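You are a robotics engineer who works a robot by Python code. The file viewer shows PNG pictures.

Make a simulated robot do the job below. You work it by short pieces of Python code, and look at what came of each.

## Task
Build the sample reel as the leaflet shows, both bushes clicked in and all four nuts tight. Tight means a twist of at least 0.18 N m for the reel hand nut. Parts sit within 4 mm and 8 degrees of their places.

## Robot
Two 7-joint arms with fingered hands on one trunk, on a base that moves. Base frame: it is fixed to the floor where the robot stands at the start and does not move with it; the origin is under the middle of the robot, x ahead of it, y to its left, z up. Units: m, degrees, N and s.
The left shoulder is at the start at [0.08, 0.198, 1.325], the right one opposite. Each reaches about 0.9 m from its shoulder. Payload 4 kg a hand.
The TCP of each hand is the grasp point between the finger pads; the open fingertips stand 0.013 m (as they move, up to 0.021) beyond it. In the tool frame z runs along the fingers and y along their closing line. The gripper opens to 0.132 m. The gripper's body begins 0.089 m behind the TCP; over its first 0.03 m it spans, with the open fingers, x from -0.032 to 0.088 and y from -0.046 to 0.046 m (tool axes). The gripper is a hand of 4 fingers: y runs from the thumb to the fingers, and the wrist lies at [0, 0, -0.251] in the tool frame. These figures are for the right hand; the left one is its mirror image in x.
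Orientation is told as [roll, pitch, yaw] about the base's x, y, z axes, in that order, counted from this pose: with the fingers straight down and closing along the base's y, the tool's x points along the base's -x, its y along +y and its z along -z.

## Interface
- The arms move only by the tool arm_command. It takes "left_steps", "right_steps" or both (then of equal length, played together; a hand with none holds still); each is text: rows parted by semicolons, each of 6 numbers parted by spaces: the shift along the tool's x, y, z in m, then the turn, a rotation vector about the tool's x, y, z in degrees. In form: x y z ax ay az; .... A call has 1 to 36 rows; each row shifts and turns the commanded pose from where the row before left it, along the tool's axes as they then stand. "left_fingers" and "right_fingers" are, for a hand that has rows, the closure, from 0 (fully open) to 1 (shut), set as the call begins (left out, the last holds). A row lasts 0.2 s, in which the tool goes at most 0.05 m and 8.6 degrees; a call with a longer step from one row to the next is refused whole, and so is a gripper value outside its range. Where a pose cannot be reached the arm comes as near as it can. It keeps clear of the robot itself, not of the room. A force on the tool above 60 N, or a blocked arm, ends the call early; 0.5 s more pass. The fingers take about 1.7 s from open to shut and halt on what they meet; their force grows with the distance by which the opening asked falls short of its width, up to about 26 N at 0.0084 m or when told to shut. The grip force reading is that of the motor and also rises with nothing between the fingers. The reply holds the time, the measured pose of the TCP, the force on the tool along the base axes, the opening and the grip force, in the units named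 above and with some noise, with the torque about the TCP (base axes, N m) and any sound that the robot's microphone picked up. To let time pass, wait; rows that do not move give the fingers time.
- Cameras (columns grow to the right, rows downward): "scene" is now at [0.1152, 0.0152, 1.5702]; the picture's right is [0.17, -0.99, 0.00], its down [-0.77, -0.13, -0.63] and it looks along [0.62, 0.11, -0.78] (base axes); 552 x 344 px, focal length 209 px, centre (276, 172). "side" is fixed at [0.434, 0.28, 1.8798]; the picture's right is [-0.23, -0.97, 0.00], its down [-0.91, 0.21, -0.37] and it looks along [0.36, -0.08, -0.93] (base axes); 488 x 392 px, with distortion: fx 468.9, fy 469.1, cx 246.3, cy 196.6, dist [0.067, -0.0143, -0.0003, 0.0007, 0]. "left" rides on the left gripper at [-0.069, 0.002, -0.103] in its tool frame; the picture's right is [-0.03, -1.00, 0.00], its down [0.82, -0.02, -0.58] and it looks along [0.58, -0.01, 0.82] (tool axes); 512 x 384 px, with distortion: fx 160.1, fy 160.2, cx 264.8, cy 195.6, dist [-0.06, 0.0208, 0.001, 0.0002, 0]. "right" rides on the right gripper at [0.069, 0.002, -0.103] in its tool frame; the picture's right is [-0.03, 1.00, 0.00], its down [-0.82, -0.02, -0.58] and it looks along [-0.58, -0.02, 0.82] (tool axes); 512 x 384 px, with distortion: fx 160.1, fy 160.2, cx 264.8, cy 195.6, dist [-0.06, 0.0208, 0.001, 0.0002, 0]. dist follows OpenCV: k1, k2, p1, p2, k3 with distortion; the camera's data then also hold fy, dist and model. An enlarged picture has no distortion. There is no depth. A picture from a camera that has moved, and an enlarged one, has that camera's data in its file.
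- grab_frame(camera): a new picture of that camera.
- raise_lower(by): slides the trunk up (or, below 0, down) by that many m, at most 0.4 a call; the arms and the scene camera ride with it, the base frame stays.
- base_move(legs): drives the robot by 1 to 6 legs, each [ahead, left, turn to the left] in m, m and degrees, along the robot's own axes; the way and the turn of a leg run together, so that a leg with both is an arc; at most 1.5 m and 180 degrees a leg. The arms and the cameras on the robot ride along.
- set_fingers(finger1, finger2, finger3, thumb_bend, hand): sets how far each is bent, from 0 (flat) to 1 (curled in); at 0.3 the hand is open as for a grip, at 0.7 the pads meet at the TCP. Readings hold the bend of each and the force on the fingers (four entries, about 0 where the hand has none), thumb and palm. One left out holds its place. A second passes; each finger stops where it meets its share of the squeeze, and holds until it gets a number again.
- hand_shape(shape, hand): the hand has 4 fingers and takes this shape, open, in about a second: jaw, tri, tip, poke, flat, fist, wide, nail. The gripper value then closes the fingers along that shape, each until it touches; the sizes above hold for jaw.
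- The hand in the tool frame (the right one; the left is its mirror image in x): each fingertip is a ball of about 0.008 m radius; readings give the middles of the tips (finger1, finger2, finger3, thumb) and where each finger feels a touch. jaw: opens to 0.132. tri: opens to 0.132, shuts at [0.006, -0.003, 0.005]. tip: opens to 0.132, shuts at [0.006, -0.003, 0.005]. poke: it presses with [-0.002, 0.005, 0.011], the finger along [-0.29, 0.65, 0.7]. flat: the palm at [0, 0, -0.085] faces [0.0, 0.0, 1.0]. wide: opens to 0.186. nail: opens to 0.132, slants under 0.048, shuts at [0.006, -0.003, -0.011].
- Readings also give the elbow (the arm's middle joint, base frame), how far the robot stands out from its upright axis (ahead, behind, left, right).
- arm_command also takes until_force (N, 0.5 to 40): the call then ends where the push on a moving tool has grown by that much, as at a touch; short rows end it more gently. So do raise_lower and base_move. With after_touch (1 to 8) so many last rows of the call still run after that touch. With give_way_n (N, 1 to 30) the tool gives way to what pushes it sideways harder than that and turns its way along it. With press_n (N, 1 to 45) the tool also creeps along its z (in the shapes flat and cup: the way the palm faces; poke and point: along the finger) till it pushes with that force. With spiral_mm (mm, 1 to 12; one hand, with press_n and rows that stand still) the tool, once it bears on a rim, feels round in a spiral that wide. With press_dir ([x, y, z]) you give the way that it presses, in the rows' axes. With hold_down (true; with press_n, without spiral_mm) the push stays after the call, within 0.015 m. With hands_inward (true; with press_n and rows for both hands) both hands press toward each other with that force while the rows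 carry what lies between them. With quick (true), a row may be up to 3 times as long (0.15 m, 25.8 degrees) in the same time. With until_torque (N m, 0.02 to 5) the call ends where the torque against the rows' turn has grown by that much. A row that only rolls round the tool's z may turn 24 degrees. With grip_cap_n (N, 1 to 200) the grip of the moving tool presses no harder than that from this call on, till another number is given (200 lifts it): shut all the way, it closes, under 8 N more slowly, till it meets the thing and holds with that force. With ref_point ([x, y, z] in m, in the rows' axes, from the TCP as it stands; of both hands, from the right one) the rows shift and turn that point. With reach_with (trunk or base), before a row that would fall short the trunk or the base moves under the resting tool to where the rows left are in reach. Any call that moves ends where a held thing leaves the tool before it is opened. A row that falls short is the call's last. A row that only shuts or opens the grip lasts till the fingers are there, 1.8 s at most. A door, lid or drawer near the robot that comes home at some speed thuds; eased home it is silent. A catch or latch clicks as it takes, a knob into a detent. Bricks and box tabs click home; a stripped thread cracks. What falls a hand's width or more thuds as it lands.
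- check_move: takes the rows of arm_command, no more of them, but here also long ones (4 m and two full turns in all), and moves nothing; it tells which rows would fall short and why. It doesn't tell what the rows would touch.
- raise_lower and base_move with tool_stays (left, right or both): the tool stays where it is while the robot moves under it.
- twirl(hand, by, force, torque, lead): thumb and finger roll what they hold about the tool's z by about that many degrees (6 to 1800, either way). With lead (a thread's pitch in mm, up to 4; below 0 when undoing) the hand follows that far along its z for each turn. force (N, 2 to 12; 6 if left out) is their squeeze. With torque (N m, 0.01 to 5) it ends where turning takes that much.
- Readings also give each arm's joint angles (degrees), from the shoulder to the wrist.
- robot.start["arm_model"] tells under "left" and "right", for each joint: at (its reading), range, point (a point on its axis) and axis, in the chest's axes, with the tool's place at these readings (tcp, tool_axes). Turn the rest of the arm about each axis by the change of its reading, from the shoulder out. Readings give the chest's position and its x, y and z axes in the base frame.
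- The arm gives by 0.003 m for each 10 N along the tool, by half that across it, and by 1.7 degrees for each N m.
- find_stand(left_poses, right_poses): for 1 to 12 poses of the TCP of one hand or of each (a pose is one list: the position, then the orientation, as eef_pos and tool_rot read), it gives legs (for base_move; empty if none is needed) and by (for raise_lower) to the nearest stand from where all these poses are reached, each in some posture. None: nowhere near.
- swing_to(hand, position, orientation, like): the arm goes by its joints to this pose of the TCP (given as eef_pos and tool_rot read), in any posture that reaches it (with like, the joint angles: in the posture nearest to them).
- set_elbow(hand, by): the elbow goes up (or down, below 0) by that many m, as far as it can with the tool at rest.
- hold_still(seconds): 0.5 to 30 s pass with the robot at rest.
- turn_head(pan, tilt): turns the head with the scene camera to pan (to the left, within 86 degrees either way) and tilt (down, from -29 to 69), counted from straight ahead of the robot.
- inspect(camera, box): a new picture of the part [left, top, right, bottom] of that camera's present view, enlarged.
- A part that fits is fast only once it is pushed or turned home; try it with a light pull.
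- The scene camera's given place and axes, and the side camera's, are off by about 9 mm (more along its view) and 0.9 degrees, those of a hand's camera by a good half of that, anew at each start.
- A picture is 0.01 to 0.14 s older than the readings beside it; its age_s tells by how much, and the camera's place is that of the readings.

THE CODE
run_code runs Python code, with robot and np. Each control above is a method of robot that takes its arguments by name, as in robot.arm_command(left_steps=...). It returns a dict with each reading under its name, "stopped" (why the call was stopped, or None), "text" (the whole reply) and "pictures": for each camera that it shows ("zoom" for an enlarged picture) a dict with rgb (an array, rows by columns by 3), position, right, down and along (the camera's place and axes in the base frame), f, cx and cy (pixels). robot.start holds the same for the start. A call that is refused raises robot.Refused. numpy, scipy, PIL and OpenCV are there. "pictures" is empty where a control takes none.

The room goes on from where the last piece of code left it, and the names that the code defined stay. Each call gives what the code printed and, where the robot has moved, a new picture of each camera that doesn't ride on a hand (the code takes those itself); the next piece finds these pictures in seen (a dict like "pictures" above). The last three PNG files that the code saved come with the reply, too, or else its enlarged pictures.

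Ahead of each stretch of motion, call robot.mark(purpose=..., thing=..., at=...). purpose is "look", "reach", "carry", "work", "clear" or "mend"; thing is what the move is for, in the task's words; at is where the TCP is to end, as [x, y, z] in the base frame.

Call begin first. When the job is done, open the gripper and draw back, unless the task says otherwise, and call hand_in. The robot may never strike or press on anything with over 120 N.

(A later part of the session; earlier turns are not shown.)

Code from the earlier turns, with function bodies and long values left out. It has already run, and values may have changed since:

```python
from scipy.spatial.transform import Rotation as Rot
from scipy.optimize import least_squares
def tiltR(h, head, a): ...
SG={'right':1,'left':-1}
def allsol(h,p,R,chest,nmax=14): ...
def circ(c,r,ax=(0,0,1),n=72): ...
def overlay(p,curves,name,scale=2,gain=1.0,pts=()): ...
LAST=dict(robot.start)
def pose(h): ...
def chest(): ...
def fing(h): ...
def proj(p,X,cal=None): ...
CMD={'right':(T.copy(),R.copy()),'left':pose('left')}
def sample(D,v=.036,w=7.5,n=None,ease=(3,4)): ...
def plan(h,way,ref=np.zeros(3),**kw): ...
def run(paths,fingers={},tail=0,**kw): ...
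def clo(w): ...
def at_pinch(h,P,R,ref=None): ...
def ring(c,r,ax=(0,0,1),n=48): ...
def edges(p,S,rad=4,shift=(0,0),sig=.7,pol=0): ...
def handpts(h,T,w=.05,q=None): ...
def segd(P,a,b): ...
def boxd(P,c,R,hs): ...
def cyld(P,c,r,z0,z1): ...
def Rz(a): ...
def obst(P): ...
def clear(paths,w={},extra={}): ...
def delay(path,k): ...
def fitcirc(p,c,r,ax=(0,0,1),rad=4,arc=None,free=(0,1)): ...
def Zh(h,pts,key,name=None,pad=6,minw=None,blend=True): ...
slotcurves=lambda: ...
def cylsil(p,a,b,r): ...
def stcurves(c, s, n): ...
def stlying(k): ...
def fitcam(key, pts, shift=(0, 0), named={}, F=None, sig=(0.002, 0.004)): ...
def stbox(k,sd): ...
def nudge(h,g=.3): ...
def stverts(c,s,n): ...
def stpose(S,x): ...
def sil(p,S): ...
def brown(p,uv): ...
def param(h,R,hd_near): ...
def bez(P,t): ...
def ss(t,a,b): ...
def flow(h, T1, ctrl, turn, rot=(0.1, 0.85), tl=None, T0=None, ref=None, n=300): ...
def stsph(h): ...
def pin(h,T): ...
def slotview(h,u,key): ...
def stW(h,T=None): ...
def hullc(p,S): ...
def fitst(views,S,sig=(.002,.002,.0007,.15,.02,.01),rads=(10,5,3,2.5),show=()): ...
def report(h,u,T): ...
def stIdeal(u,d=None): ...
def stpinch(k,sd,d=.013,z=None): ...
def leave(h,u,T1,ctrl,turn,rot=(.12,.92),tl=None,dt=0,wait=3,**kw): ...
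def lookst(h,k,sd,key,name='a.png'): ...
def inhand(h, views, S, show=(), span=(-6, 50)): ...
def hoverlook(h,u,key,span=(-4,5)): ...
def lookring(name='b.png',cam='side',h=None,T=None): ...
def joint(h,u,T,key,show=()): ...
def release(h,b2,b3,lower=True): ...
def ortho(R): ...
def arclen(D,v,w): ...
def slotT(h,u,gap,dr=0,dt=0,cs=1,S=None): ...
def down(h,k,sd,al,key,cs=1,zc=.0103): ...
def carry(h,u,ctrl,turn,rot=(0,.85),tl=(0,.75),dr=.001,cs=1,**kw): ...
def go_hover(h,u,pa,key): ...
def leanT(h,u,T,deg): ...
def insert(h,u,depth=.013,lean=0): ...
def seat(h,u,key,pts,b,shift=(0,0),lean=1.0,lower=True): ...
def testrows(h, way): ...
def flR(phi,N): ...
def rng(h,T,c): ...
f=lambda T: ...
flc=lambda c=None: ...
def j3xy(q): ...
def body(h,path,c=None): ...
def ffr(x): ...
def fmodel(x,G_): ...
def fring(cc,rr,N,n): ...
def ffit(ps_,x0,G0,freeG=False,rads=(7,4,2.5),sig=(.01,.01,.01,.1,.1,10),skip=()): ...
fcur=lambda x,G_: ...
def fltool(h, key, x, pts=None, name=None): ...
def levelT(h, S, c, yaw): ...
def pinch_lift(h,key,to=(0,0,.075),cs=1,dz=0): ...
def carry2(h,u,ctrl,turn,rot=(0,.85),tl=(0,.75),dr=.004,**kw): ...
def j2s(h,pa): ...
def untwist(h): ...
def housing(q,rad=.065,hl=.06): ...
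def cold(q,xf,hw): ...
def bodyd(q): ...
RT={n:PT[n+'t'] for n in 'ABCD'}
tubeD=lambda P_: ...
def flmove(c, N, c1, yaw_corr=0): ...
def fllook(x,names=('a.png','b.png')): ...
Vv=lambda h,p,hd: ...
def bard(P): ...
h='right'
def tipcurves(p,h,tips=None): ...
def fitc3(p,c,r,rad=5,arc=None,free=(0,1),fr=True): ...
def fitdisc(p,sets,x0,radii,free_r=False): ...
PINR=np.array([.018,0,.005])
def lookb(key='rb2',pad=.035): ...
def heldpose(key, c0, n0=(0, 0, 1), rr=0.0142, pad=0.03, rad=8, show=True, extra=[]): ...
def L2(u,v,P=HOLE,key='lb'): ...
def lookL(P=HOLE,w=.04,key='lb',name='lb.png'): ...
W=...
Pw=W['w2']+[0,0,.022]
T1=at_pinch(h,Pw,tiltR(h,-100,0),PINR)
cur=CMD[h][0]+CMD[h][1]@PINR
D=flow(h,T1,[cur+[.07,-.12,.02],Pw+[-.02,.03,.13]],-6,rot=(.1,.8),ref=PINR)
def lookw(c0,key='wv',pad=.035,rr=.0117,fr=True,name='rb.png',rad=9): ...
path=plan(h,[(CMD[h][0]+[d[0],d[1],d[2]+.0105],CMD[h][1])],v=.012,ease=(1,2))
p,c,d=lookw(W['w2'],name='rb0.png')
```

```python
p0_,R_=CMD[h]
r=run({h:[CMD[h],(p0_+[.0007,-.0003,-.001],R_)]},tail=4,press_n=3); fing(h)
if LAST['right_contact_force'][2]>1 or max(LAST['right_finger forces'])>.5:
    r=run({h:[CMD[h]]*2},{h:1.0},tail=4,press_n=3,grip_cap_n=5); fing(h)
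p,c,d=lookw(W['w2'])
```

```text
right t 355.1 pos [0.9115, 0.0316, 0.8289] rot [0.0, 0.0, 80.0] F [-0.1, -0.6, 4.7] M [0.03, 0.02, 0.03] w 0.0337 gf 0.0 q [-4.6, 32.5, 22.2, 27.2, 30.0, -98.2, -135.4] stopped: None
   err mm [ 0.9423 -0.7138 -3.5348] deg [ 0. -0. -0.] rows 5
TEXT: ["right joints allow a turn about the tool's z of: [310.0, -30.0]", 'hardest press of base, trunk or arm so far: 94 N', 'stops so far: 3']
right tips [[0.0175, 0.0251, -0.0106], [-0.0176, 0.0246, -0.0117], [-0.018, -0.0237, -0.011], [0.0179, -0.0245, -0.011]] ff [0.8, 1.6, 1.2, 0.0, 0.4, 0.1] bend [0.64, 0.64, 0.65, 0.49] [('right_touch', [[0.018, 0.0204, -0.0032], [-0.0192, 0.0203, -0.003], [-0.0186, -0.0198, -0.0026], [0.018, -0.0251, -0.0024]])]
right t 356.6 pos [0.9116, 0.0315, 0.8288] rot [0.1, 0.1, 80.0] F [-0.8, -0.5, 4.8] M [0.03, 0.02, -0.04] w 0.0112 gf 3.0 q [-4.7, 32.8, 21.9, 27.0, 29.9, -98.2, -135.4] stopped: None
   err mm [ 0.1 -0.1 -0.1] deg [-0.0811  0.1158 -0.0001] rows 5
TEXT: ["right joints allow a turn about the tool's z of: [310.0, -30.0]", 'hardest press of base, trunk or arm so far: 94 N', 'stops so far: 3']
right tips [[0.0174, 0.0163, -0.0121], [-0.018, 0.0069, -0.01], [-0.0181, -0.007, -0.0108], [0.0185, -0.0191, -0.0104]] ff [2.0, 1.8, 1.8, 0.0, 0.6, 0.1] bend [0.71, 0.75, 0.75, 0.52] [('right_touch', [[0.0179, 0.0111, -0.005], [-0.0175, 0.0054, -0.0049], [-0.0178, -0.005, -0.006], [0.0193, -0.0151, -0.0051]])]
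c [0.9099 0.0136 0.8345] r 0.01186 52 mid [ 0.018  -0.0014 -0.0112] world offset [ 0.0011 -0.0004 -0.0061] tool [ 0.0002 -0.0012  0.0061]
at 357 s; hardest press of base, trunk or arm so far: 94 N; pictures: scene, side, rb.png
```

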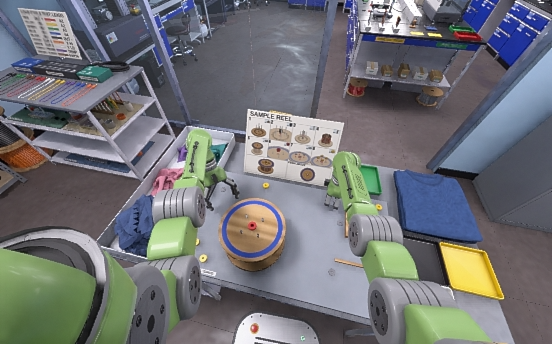

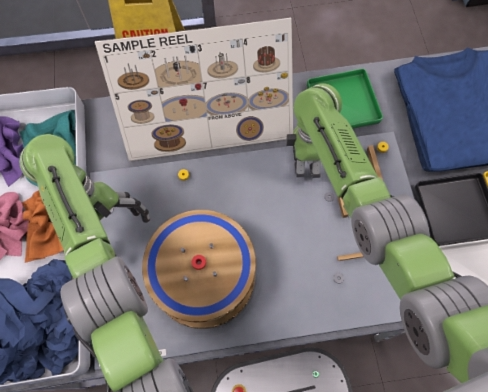

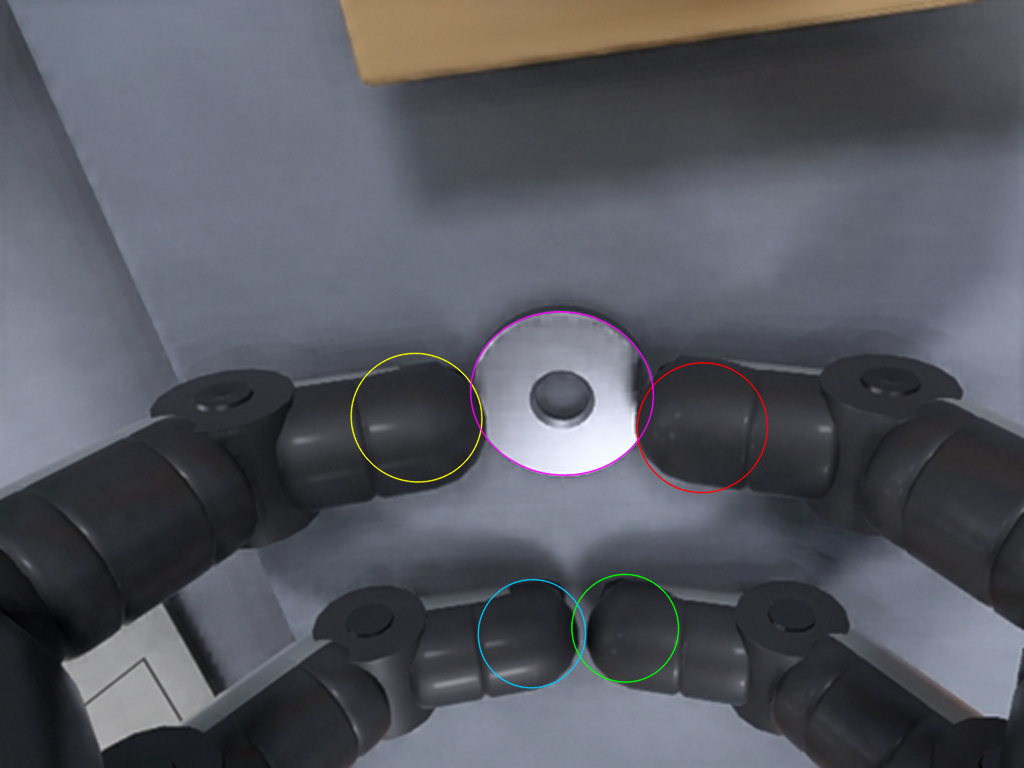

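```python
r=run({h:[CMD[h]]*2},tail=3,press_n=3); fing(h)
p,c,d=lookw(c,name='rb0.png')
```

```text
right t 357.6 pos [0.9118, 0.0316, 0.8294] rot [0.1, 0.1, 80.0] F [0.0, -1.1, 2.6] M [-0.06, 0.03, -0.04] w 0.009 gf 4.8 q [-4.7, 32.6, 22.2, 27.2, 29.9, -98.4, -135.3] stopped: None
   err mm [0.2 0.1 0.6] deg [0. 0. 0.] rows 4
TEXT: ["right joints allow a turn about the tool's z of: [310.0, -30.0]", 'hardest press of base, trunk or arm so far: 94 N', 'stops so far: 3']
right tips [[0.0174, 0.0151, -0.0102], [-0.0183, 0.0062, -0.0114], [-0.018, -0.0052, -0.0123], [0.0178, -0.0174, -0.0106]] ff [5.5, 0.0, 0.0, 0.1, 6.9, 0.0] bend [0.71, 0.76, 0.75, 0.53] [('right_touch', [[0.0206, 0.0095, -0.0044], None, None, [0.0166, -0.0128, -0.0047]])]
c [0.9096 0.0136 0.8345] r 0.01185 52 mid [ 0.0176 -0.0011 -0.0104] world offset [ 0.0006 -0.0006 -0.0056] tool [ 0.0004 -0.0007  0.0056]
at 358 s; hardest press of base, trunk or arm so far: 94 N; pictures: scene, side, rb0.png
```

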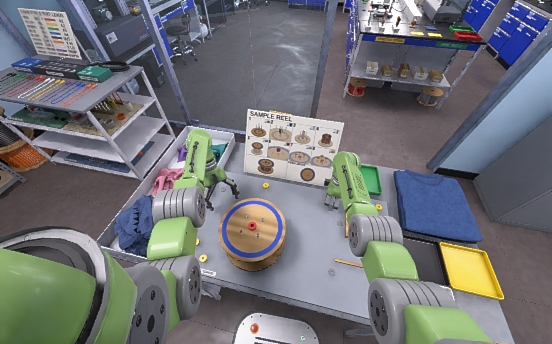

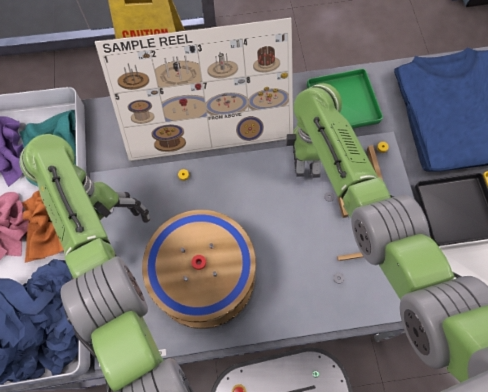

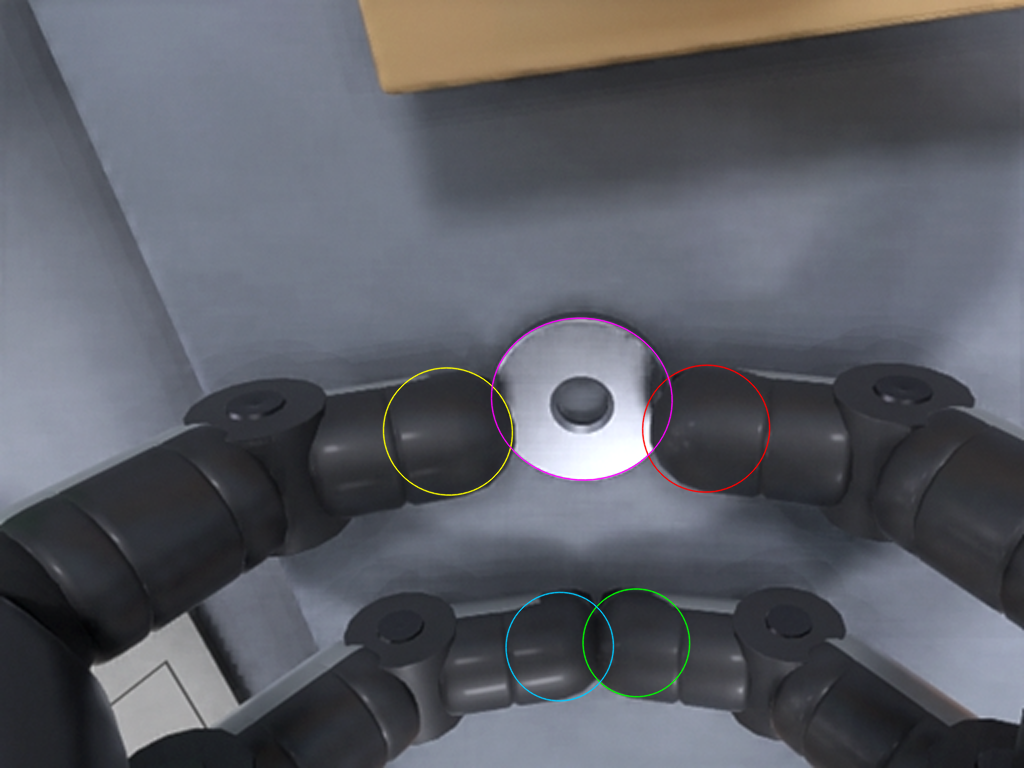

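```python
RA=np.array(RT['A'])
robot.mark(purpose='carry',thing='washer',at=list(RA+[.014,.012,-.003]))
T=p['T']; WT=T[1].T@(c-T[0])
p0_,R_=CMD[h]
r=run({h:[CMD[h]]+[(p0_+[0,0,z],R_) for z in (.004,.012,.020,.028)]}); fing(h)
def heldw(key,c0,n0=(0,0,1),rr=.0118,pad=.025,rad=7,extra=[],name='rb.png'):
    p=Zh(h,np.array([c0+[a*pad,b*pad,dz] for a in(1,-1) for b in (1,-1) for dz in (.004,-.025)]),key); c=np.array(c0,float); n=np.array(n0,float); ty=p['T'][1][:,1]
    for it in range(6):
        S=ring(c,rr,n,120); S=S[np.abs((S[:,0]-c)@ty)<rr*.86]; e,nn,ok,gm=edges(p,S,rad if it==0 else 3); U=S[:,0]-c
        def f(x): return np.r_[((proj(p,c+x[:3]+Rot.from_rotvec([x[3],x[4],0]).apply(U))-e)*nn).sum(1)[ok],(c+x[:3]-c0)[2]*700]
        s=least_squares(f,np.zeros(5),loss='cauchy',f_scale=.5,x_scale=[1e-3]*3+[.03]*2); c=c+s.x[:3]; n=Rot.from_rotvec([s.x[3],s.x[4],0]).apply(n)
    T=p['T']; print('top',c,'tilt deg',np.degrees(n[:2]),'inl',int((np.abs(s.fun)<.7).sum()),'/',len(S),'tool',T[1].T@(c-T[0]),T[1].T@n)
    overlay(p,[circ(c,rr,n),circ(c,.0038,n)]+extra,name,gain=1.1)
    return p,c,n
T=pose(h); print(WT); p,c,n=heldw('wh',T[0]+T[1]@WT)
```

```text
right t 358.8 pos [0.9111, 0.032, 0.8547] rot [0.1, 0.0, 80.0] F [-0.7, -0.6, -0.7] M [-0.03, 0.04, 0.01] w 0.0083 gf 5.3 q [-4.6, 29.1, 28.5, 28.9, 32.8, -104.5, -132.6] stopped: None
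   err mm [-0.7  0.4 -2.7] deg [ 0.0985 -0.0174 -0.    ] rows 4
TEXT: ["right joints allow a turn about the tool's z of: [310.0, -40.0]", 'hardest press of base, trunk or arm so far: 94 N', 'stops so far: 3']
right tips [[0.0174, 0.0151, -0.0102], [-0.0183, 0.0062, -0.0114], [-0.018, -0.0052, -0.0123], [0.0178, -0.0174, -0.0106]] ff [5.1, 0.1, 0.1, 0.0, 5.0, 0.1] bend [0.71, 0.76, 0.75, 0.54] [('right_touch', [[0.0192, 0.01, -0.0034], None, None, [0.0175, -0.0129, -0.0031]])]
[ 0.0184 -0.0007 -0.0048]
top [0.9087 0.0143 0.86  ] tilt deg [ 1.3686 -1.2072] inl 70 / 80 tool [ 0.0181 -0.0007 -0.0038] [ 0.0177 -0.0256 -0.9995]
at 359 s; hardest press of base, trunk or arm so far: 94 N; pictures: scene, side, rb.png
```

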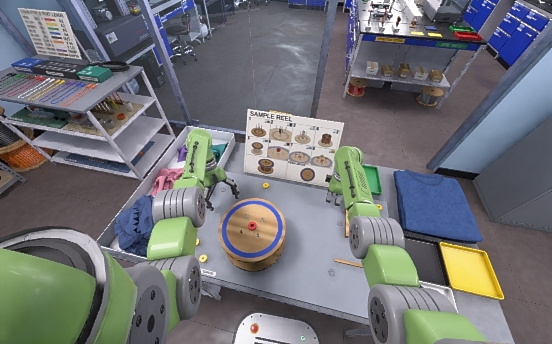

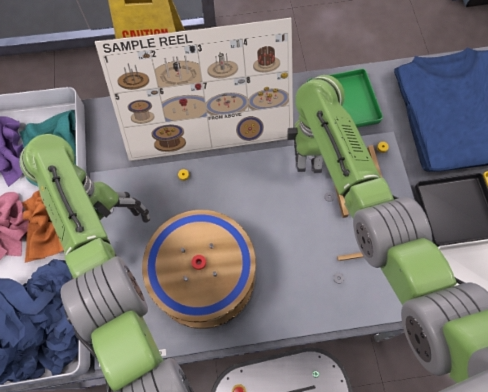

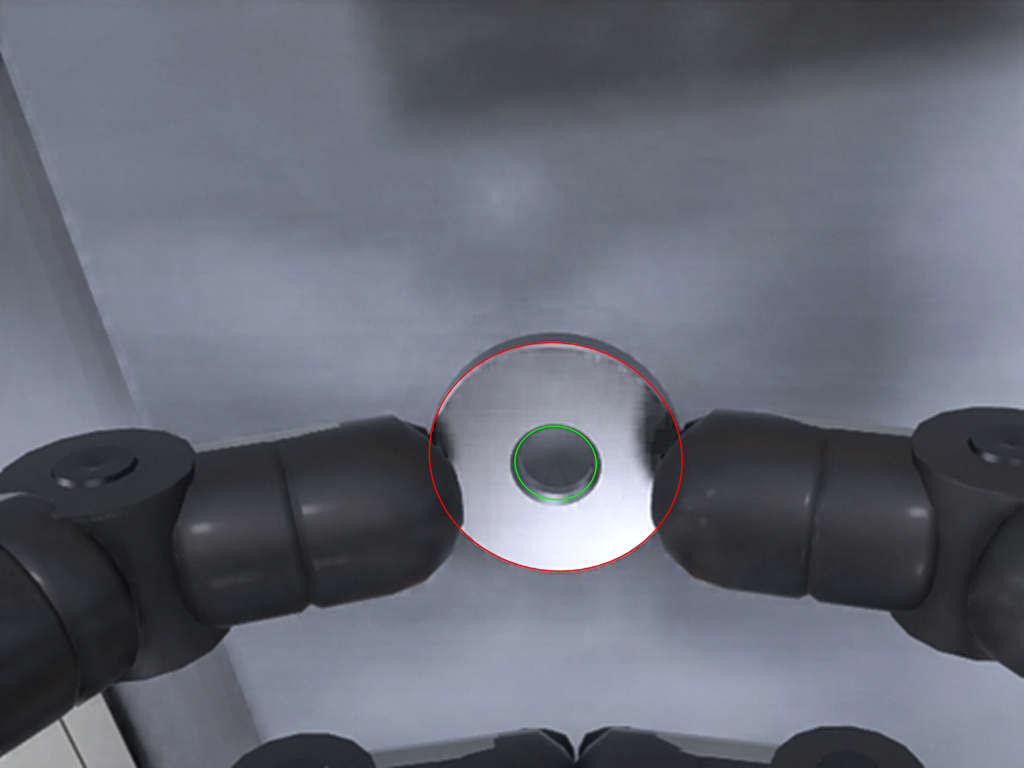

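```python
WT=np.array([.0183,-.0007,-.0044])
def carry_to(rod,H,turn,WT,above=.0055,lift=.15,go=True,bias=(0,0,0),c1=None):
    top=np.array(RT[rod])+[0,0,above]+bias; T1=at_pinch(h,top,tiltR(h,H,0),WT); cur=CMD[h][0]+CMD[h][1]@WT
    u=top-cur; u[2]=0
    D=flow(h,T1,[cur+u*.05+[0,0,lift] if c1 is None else c1,top-u*.3+[0,0,.06],top+[0,0,.075]],turn,rot=(.08,.88),ref=WT)
    path=sample(D,v=.04,w=8,ease=(2,5))
    t=testrows(h,path); print(len(path),t); body(h,path[::2]); clear({h:path},{h:.02})
    return path
path=carry_to('B',-200,-100,WT,bias=(0,.0008,0))
```

```text
20 every row is in reach
right upper arm margin mm: likely [178. 170. 141. 119. 103.  91.  85.  80.  76.  76.] worst [178. 162. 137. 115.  98.  91.  82.  77.  73.  73.]
right wrist range [  32. -148. -133.] [  60. -104.   23.] end [ -40.   -1.   74.   30.   47. -130.   17.]
clear mm {('r', 'board'): (11, 0, 21), ('r', 'rods'): (5, 19, 7), ('r', 'leaf'): (48, 0, 24), ('r', 'top'): (5, 19, 0), ('r', 'staves'): (9, 19, 14)} rows 19
at 359 s; hardest press of base, trunk or arm so far: 94 N; pictures: scene, side
```

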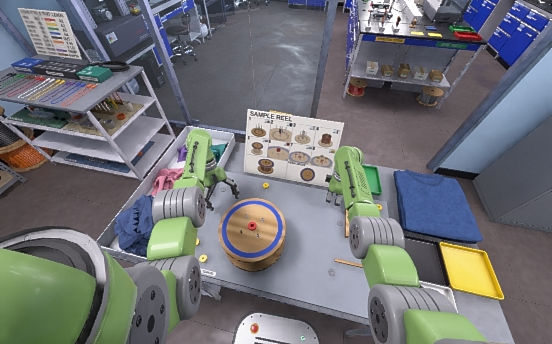

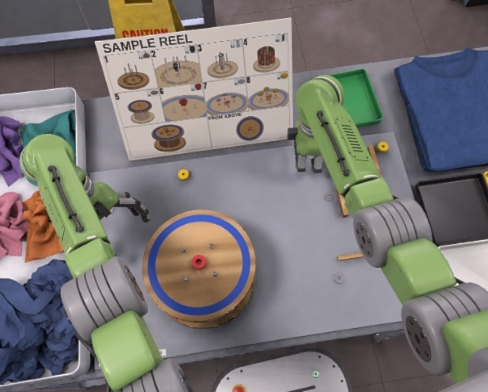

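```python
robot.mark(purpose='carry',thing='washer',at=list(path[-1][0]-[0,0,.018]))
r=run({h:path}); fing(h)
T=pose(h); RBt=np.array(RT['B'])
p,c,n=heldw('wh',T[0]+T[1]@WT,extra=[circ(RBt,.003),circ(RBt-[0,0,.0185],.0036)])
pl=lookL(RBt-[0,0,.0185],w=.03)
```

```text
right t 363.0 pos [0.727, 0.2929, 0.9709] rot [0.1, 0.0, -20.0] F [1.1, -0.7, 0.7] M [0.03, 0.01, 0.02] w 0.0083 gf 5.0 q [-40.3, -3.3, 82.8, 20.8, 43.4, -124.4, 13.6] stopped: None
   err mm [-0.9477  0.3729 -2.191 ] deg [ 0.094  -0.0342 -0.    ] rows 19
TEXT: ["right joints allow a turn about the tool's z of: [160.0, -210.0]", 'hardest press of base, trunk or arm so far: 94 N', 'stops so far: 3']
right tips [[0.0174, 0.0151, -0.0102], [-0.0183, 0.0062, -0.0114], [-0.018, -0.0052, -0.0123], [0.0178, -0.0174, -0.0106]] ff [5.3, 0.0, 0.0, 0.1, 4.9, 0.0] bend [0.71, 0.76, 0.75, 0.54] [('right_touch', [[0.0182, 0.0099, -0.0034], None, None, [0.0174, -0.012, -0.003]])]
top [0.7095 0.299  0.9762] tilt deg [-4.7559  0.7189] inl 73 / 80 tool [ 0.019  -0.0006 -0.0044] [ 0.0816 -0.0155 -0.9965]
at 363 s; hardest press of base, trunk or arm so far: 94 N; pictures: scene, side, rb.png, lb.png
```

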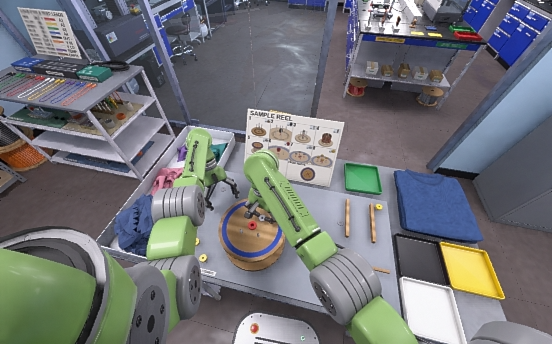

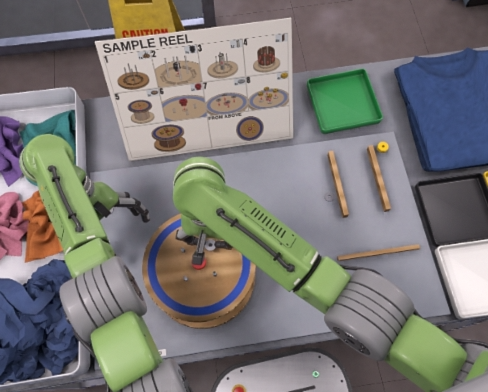

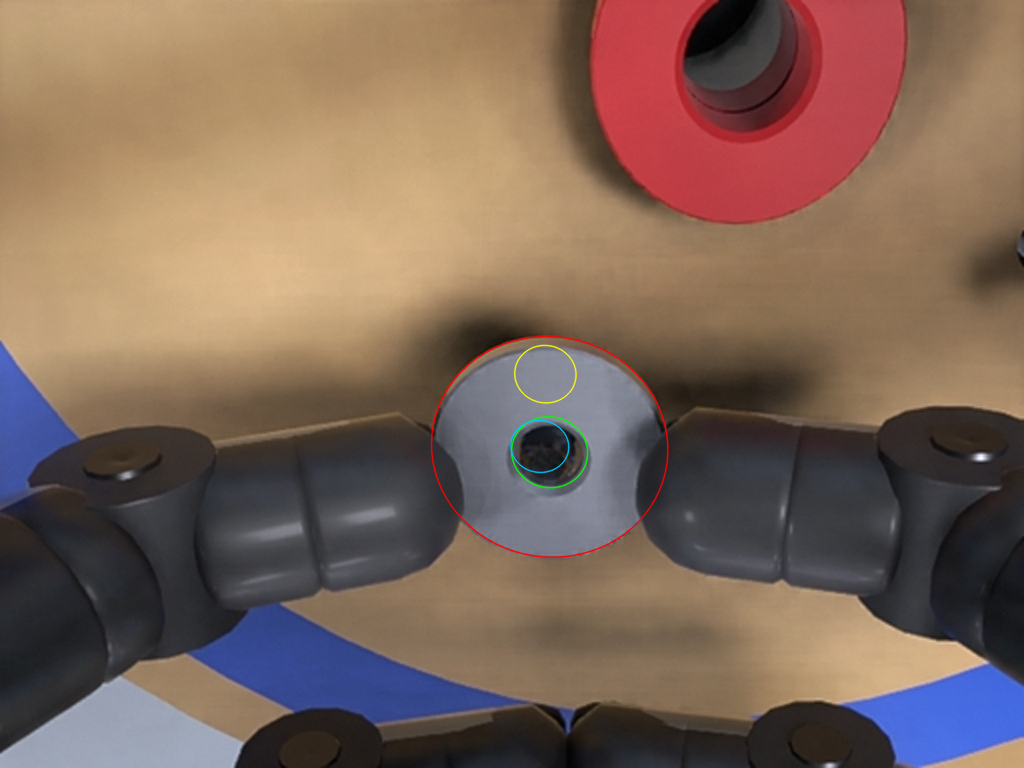

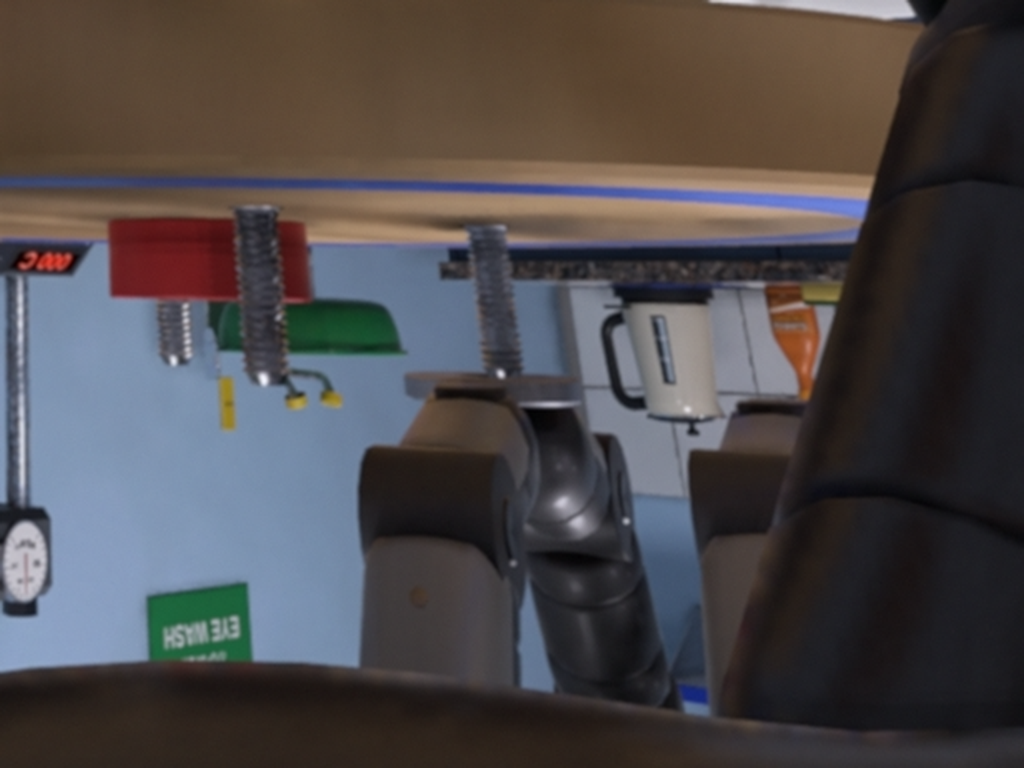

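```python
p0_,R_=CMD[h]; dd=R_@[-.0008,-.0003,0]
path=[CMD[h]]+[(p0_+dd+[0,0,-z*1e-3],R_) for z in (0,1.5,4,8,12,15,17)]
r=run({h:path},until_force=2.5); fing(h)
T=pose(h); p=Zh(h,np.array([T[0]+T[1]@WT+[a*.025,b*.025,dz] for a in(1,-1) for b in (1,-1) for dz in (.004,-.02)]),'wh','rb.png')
pl=lookL(RBt-[0,0,.0185],w=.03)
```

```text
right t 364.3 pos [0.7279, 0.2924, 0.9709] rot [0.1, 0.0, -20.0] F [-0.9, 0.1, -0.3] M [-0.03, 0.01, 0.01] w 0.0083 gf 5.2 q [-40.2, -3.2, 82.7, 20.7, 43.4, -124.4, 13.4] stopped: stopped in row 4 (right hand): the force on the tool changed by as much as was asked; the commanded pose now lies on the row's line, as far along as the tool got
   err mm [-0.6968  0.4284 14.809 ] deg [ 0.094  -0.0342 -0.    ] rows 7
TEXT: ["right joints allow a turn about the tool's z of: [160.0, -210.0]", 'hardest press of base, trunk or arm so far: 94 N', 'stops so far: 3', "stopped in row 4 (right hand): the force on the tool changed by as much as was asked; the commanded pose now lies on the row's line, as far along as the tool got"]
right tips [[0.0174, 0.0151, -0.0102], [-0.0183, 0.0062, -0.0114], [-0.018, -0.0052, -0.0123], [0.0178, -0.0174, -0.0106]] ff [5.3, 0.1, 0.0, 0.0, 5.3, 0.0] bend [0.71, 0.76, 0.75, 0.54] [('right_touch', [[0.0182, 0.0097, -0.0041], None, None, [0.0186, -0.013, -0.0037]])]
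at 364 s; hardest press of base, trunk or arm so far: 94 N; pictures: scene, side, rb.png, lb.png
```

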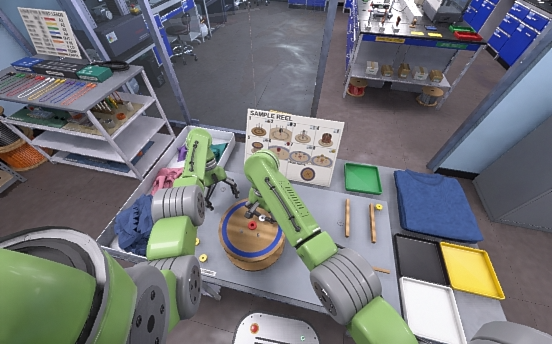

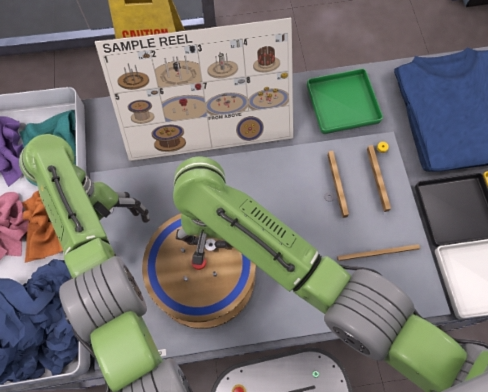

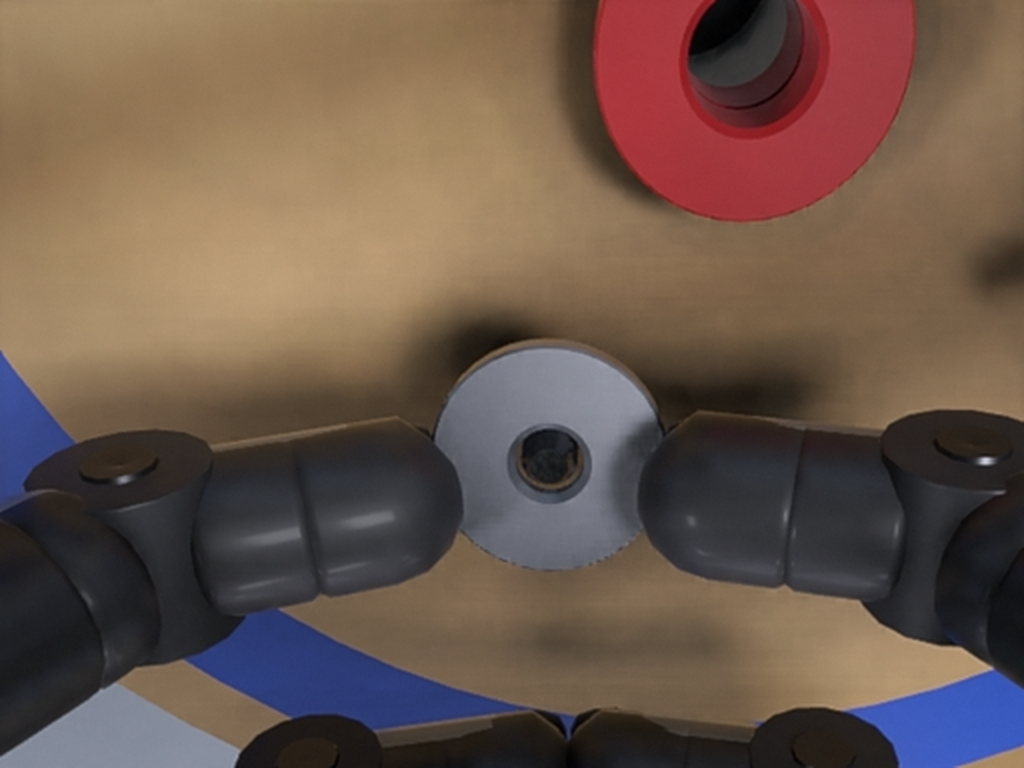

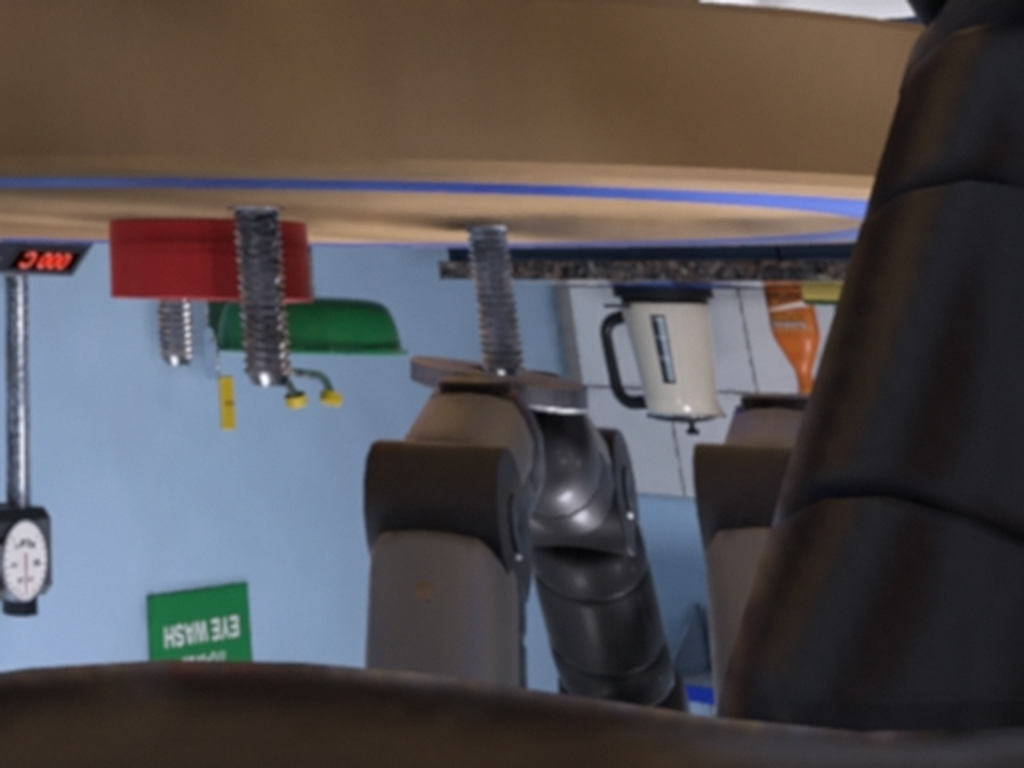

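```python
p0_,R_=CMD[h]; dd=R_@[-.0008,0,0]
path=[CMD[h]]+[(p0_+dd+[0,0,-z*1e-3],R_) for z in (-.5,-.5,.7,2,4,7,10,13,15.5)]
r=run({h:path},until_force=2.5); fing(h)
def lookh(P,key='wh',name='rb.png',w=.025): return Zh(h,np.array([P+[a*w,b*w,dz] for a in(1,-1) for b in (1,-1) for dz in (.004,-.02)]),key,name)
T=pose(h); p=lookh(T[0]+T[1]@WT)
pl=lookL(RBt-[0,0,.0185],w=.03)
```

```text
right t 366.4 pos [0.7286, 0.2912, 0.9551] rot [0.1, 0.0, -20.0] F [0.3, 0.2, 0.2] M [-0.01, 0.03, 0.01] w 0.0084 gf 5.2 q [-40.1, -2.9, 80.2, 21.3, 41.9, -121.8, 11.8] stopped: None
   err mm [-0.0518 -0.9264 -0.3   ] deg [0. 0. 0.] rows 9
TEXT: ["right joints allow a turn about the tool's z of: [160.0, -210.0]", 'hardest press of base, trunk or arm so far: 94 N', 'stops so far: 3']
right tips [[0.0174, 0.0151, -0.0102], [-0.0183, 0.0062, -0.0114], [-0.018, -0.0052, -0.0123], [0.018, -0.0171, -0.0104]] ff [5.2, 0.1, 0.0, 0.0, 5.1, 0.0] bend [0.71, 0.76, 0.75, 0.54] [('right_touch', [[0.0171, 0.0099, -0.0037], None, None, [0.0177, -0.0129, -0.0034]])]
at 366 s; hardest press of base, trunk or arm so far: 94 N; pictures: scene, side, rb.png, lb.png
```

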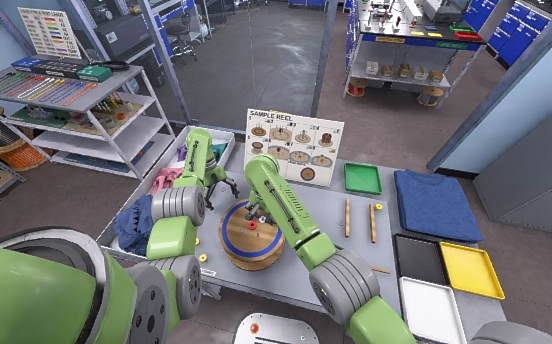

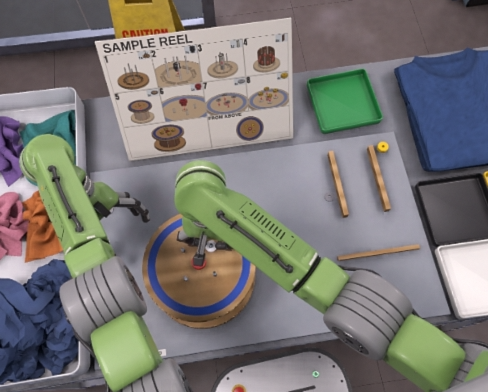

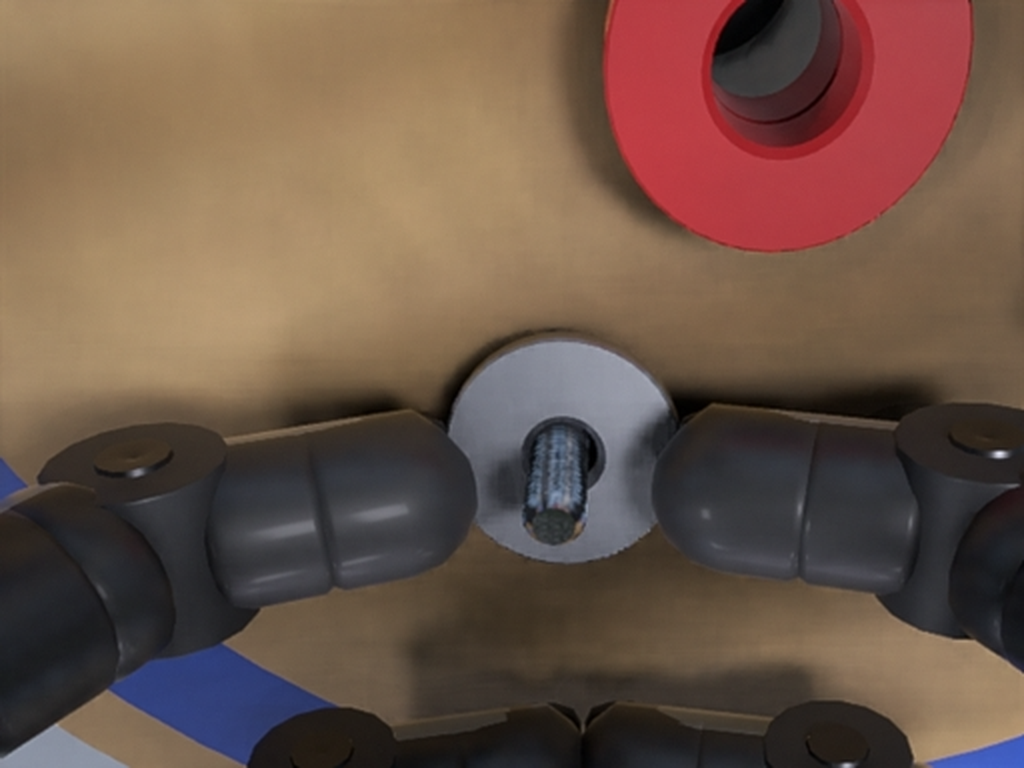

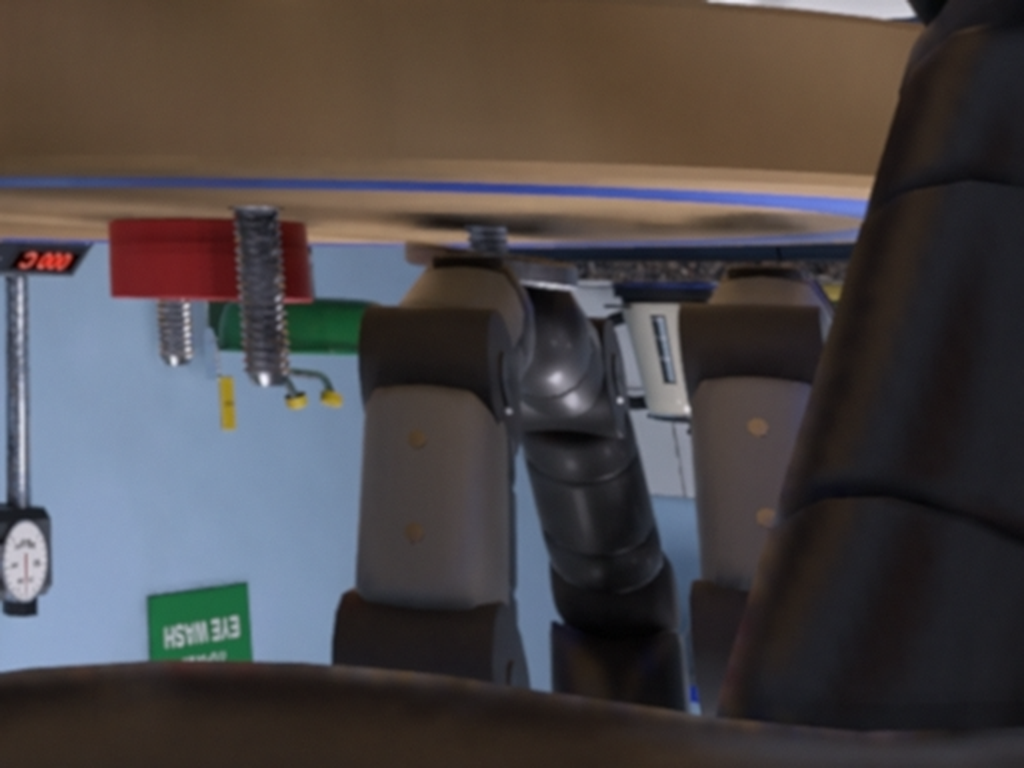

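```python
robot.mark(purpose='clear',thing='washer',at=list(CMD[h][0]+[0,0,.04]))
r=run({h:[CMD[h]]*2},{h:clo(.034)}); fing(h)
T=pose(h); p=lookh(T[0]+T[1]@WT)
pl=lookL(RBt-[0,0,.0185],w=.03)
```

```text
right t 367.8 pos [0.7286, 0.2912, 0.9554] rot [0.1, 0.0, -20.0] F [-0.7, 0.4, 0.5] M [0.02, 0.01, -0.04] w 0.0336 gf 0.0 q [-40.1, -3.0, 80.3, 21.3, 41.9, -121.8, 11.8] stopped: None
   err mm [-0.0518 -0.9264  0.    ] deg [0. 0. 0.] rows 1
TEXT: ["right joints allow a turn about the tool's z of: [160.0, -210.0]", 'hardest press of base, trunk or arm so far: 94 N', 'stops so far: 3']
right tips [[0.0173, 0.0254, -0.0109], [-0.0175, 0.0262, -0.011], [-0.0186, -0.0259, -0.0113], [0.0181, -0.0253, -0.0102]] ff [0.0, 0.1, 0.1, 0.0, 0.1, 0.1] bend [0.64, 0.64, 0.64, 0.49] [('right_touch', [[0.0171, 0.0099, -0.0037], None, None, [0.0177, -0.0129, -0.0034]])]
at 368 s; hardest press of base, trunk or arm so far: 94 N; pictures: scene, side, rb.png, lb.png
```

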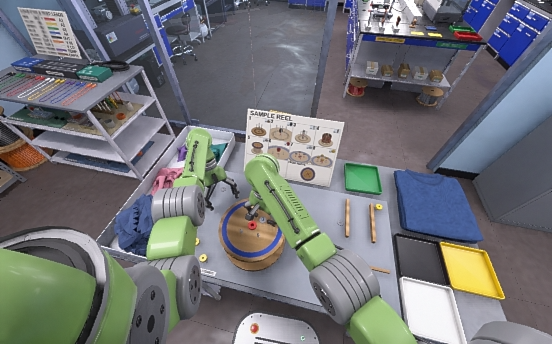

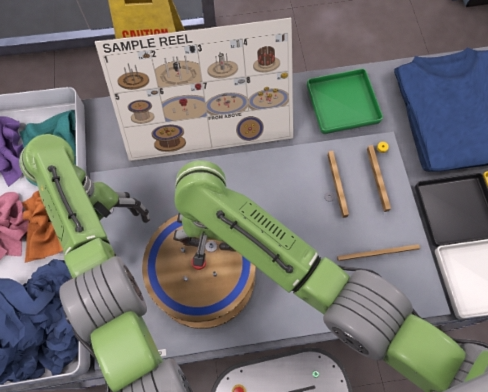

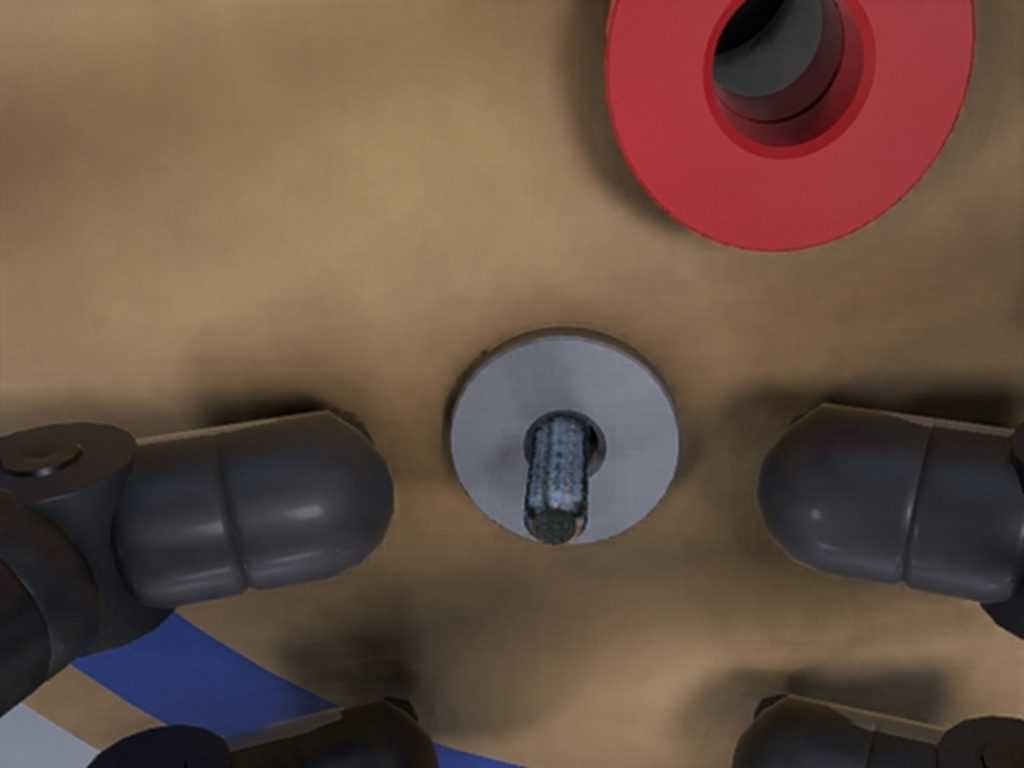

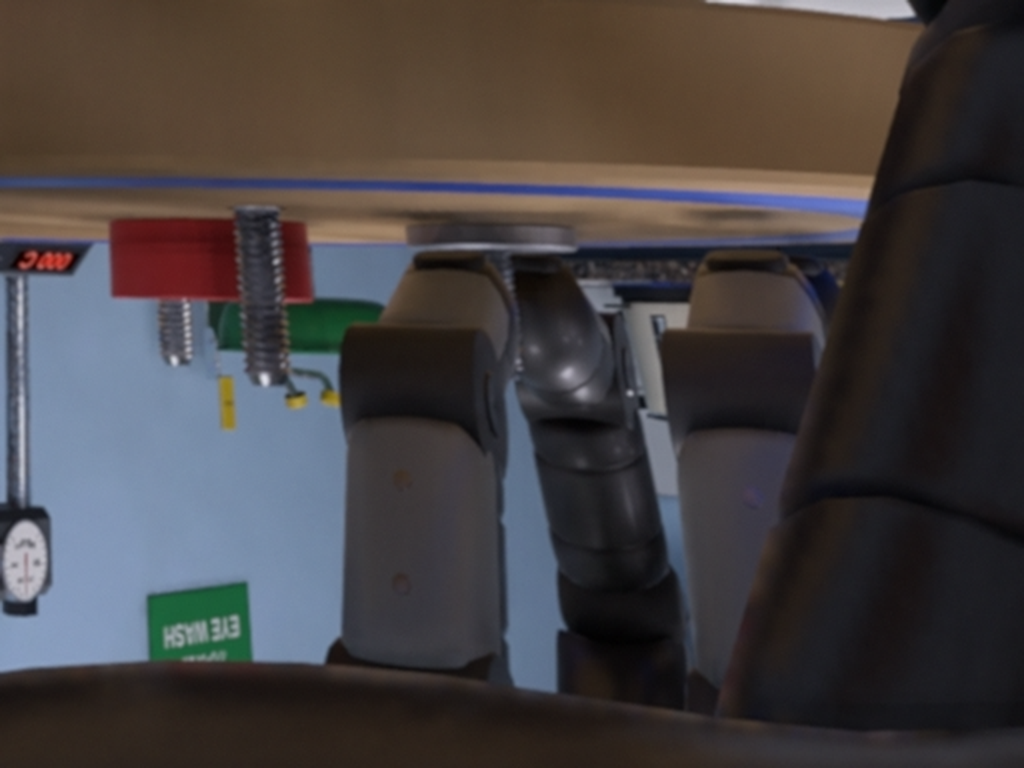

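```python
def PN(h,z=-.0044): return np.array([.018*SG[h],0,z])
def info(h,P,H,c=None,z=-.0044):
    c=chest() if c is None else c; T=at_pinch(h,P,tiltR(h,H,0),PN(h,z))
    so=[s for s in allsol(h,*T,c,nmax=30) if s[5]<0]
    if not so: return '--'
    so=np.array(so); b=[bodyd(s)*1e3 for s in so]
    return f"H{H} j1={so[0,0]:.0f} j2[{so[:,1].min():.0f},{so[:,1].max():.0f}] j5[{so[:,4].min():.0f},{so[:,4].max():.0f}] j6[{so[:,5].min():.0f},{so[:,5].max():.0f}] j7[{so[:,6].min():.0f},{so[:,6].max():.0f}] body[{min(b):.0f},{max(b):.0f}]"
NUT={'n1':np.array([.9368,.3311,.84]),'n2':np.array([.9033,-.1651,.84]),'n3':np.array([.636,.5438,.84]),'n4':np.array([.5839,.4948,.84])}
for H in(-94,-130,-150): print('R w4',info('right',W['w4'],H))
for H in(40,0,-49,-94,-139): print('L w1',info('left',W['w1'],H))
for rod in 'ACD':
  for H in(41,0,-49,-94,-139): print('L',rod,info('left',np.array(RT[rod])-[0,0,.005],H))
for H in(0,-94,-180): print('L n1',info('left',NUT['n1'],H,z=.005))
for back in(.12,.18):
  c_=chest()-[back,0,0,0]
  for k in('n3','n4'): print(back,k,info('left',NUT[k],-94,c_,.005))
  for rod in 'ABCD': print(back,rod,info('left',np.array(RT[rod]),-94,c_,.005),'|',info('right',np.array(RT[rod]),-94,c_,.005))
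```

```text
R w4 H-94 j1=-14 j2[-63,-8] j5[30,51] j6[-136,-99] j7[-132,-111] body[34,69]
R w4 H-130 j1=-13 j2[-63,-1] j5[30,51] j6[-136,-97] j7[-98,-77] body[31,87]
R w4 H-150 j1=-11 j2[-62,-4] j5[30,51] j6[-136,-97] j7[-79,-58] body[29,80]
L w1 H40 j1=14 j2[21,42] j5[26,36] j6[-112,-89] j7[143,153] body[149,200]
L w1 H0 j1=15 j2[21,42] j5[27,38] j6[-114,-91] j7[102,113] body[148,198]
L w1 H-49 j1=16 j2[24,46] j5[26,36] j6[-112,-89] j7[51,61] body[154,206]
L w1 H-94 j1=16 j2[32,50] j5[26,34] j6[-108,-88] j7[5,14] body[173,211]
L w1 H-139 j1=15 j2[36,52] j5[25,32] j6[-103,-86] j7[-40,-32] body[184,218]
Traceback (most recent call last):
  File "code227", line 13, in <module>
    for H in(41,0,-49,-94,-139): print('L',rod,info('left',np.array(RT[rod])-[0,0,.005],H))
                                               ~~~~^^^^^^^^^^^^^^^^^^^^^^^^^^^^^^^^^^^^^^^
  File "code227", line 5, in info
    so=[s for s in allsol(h,*T,c,nmax=30) if s[5]<0]
                   ~~~~~~^^^^^^^^^^^^^^^^
  File "code20", line 9, in allsol
    m=MD[h]; Rc=rod([0,0,1],np.radians(chest[3])); p=Rc.T@(np.array(p)-chest[:3]); R=Rc.T@R
                ~~~^^^^^^^^^^^^^^^^^^^^^^^^^^^^^^
TypeError: 'str' object is not callable
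at 368 s; hardest press of base, trunk or arm so far: 94 N; pictures: none, as the robot has not moved
```

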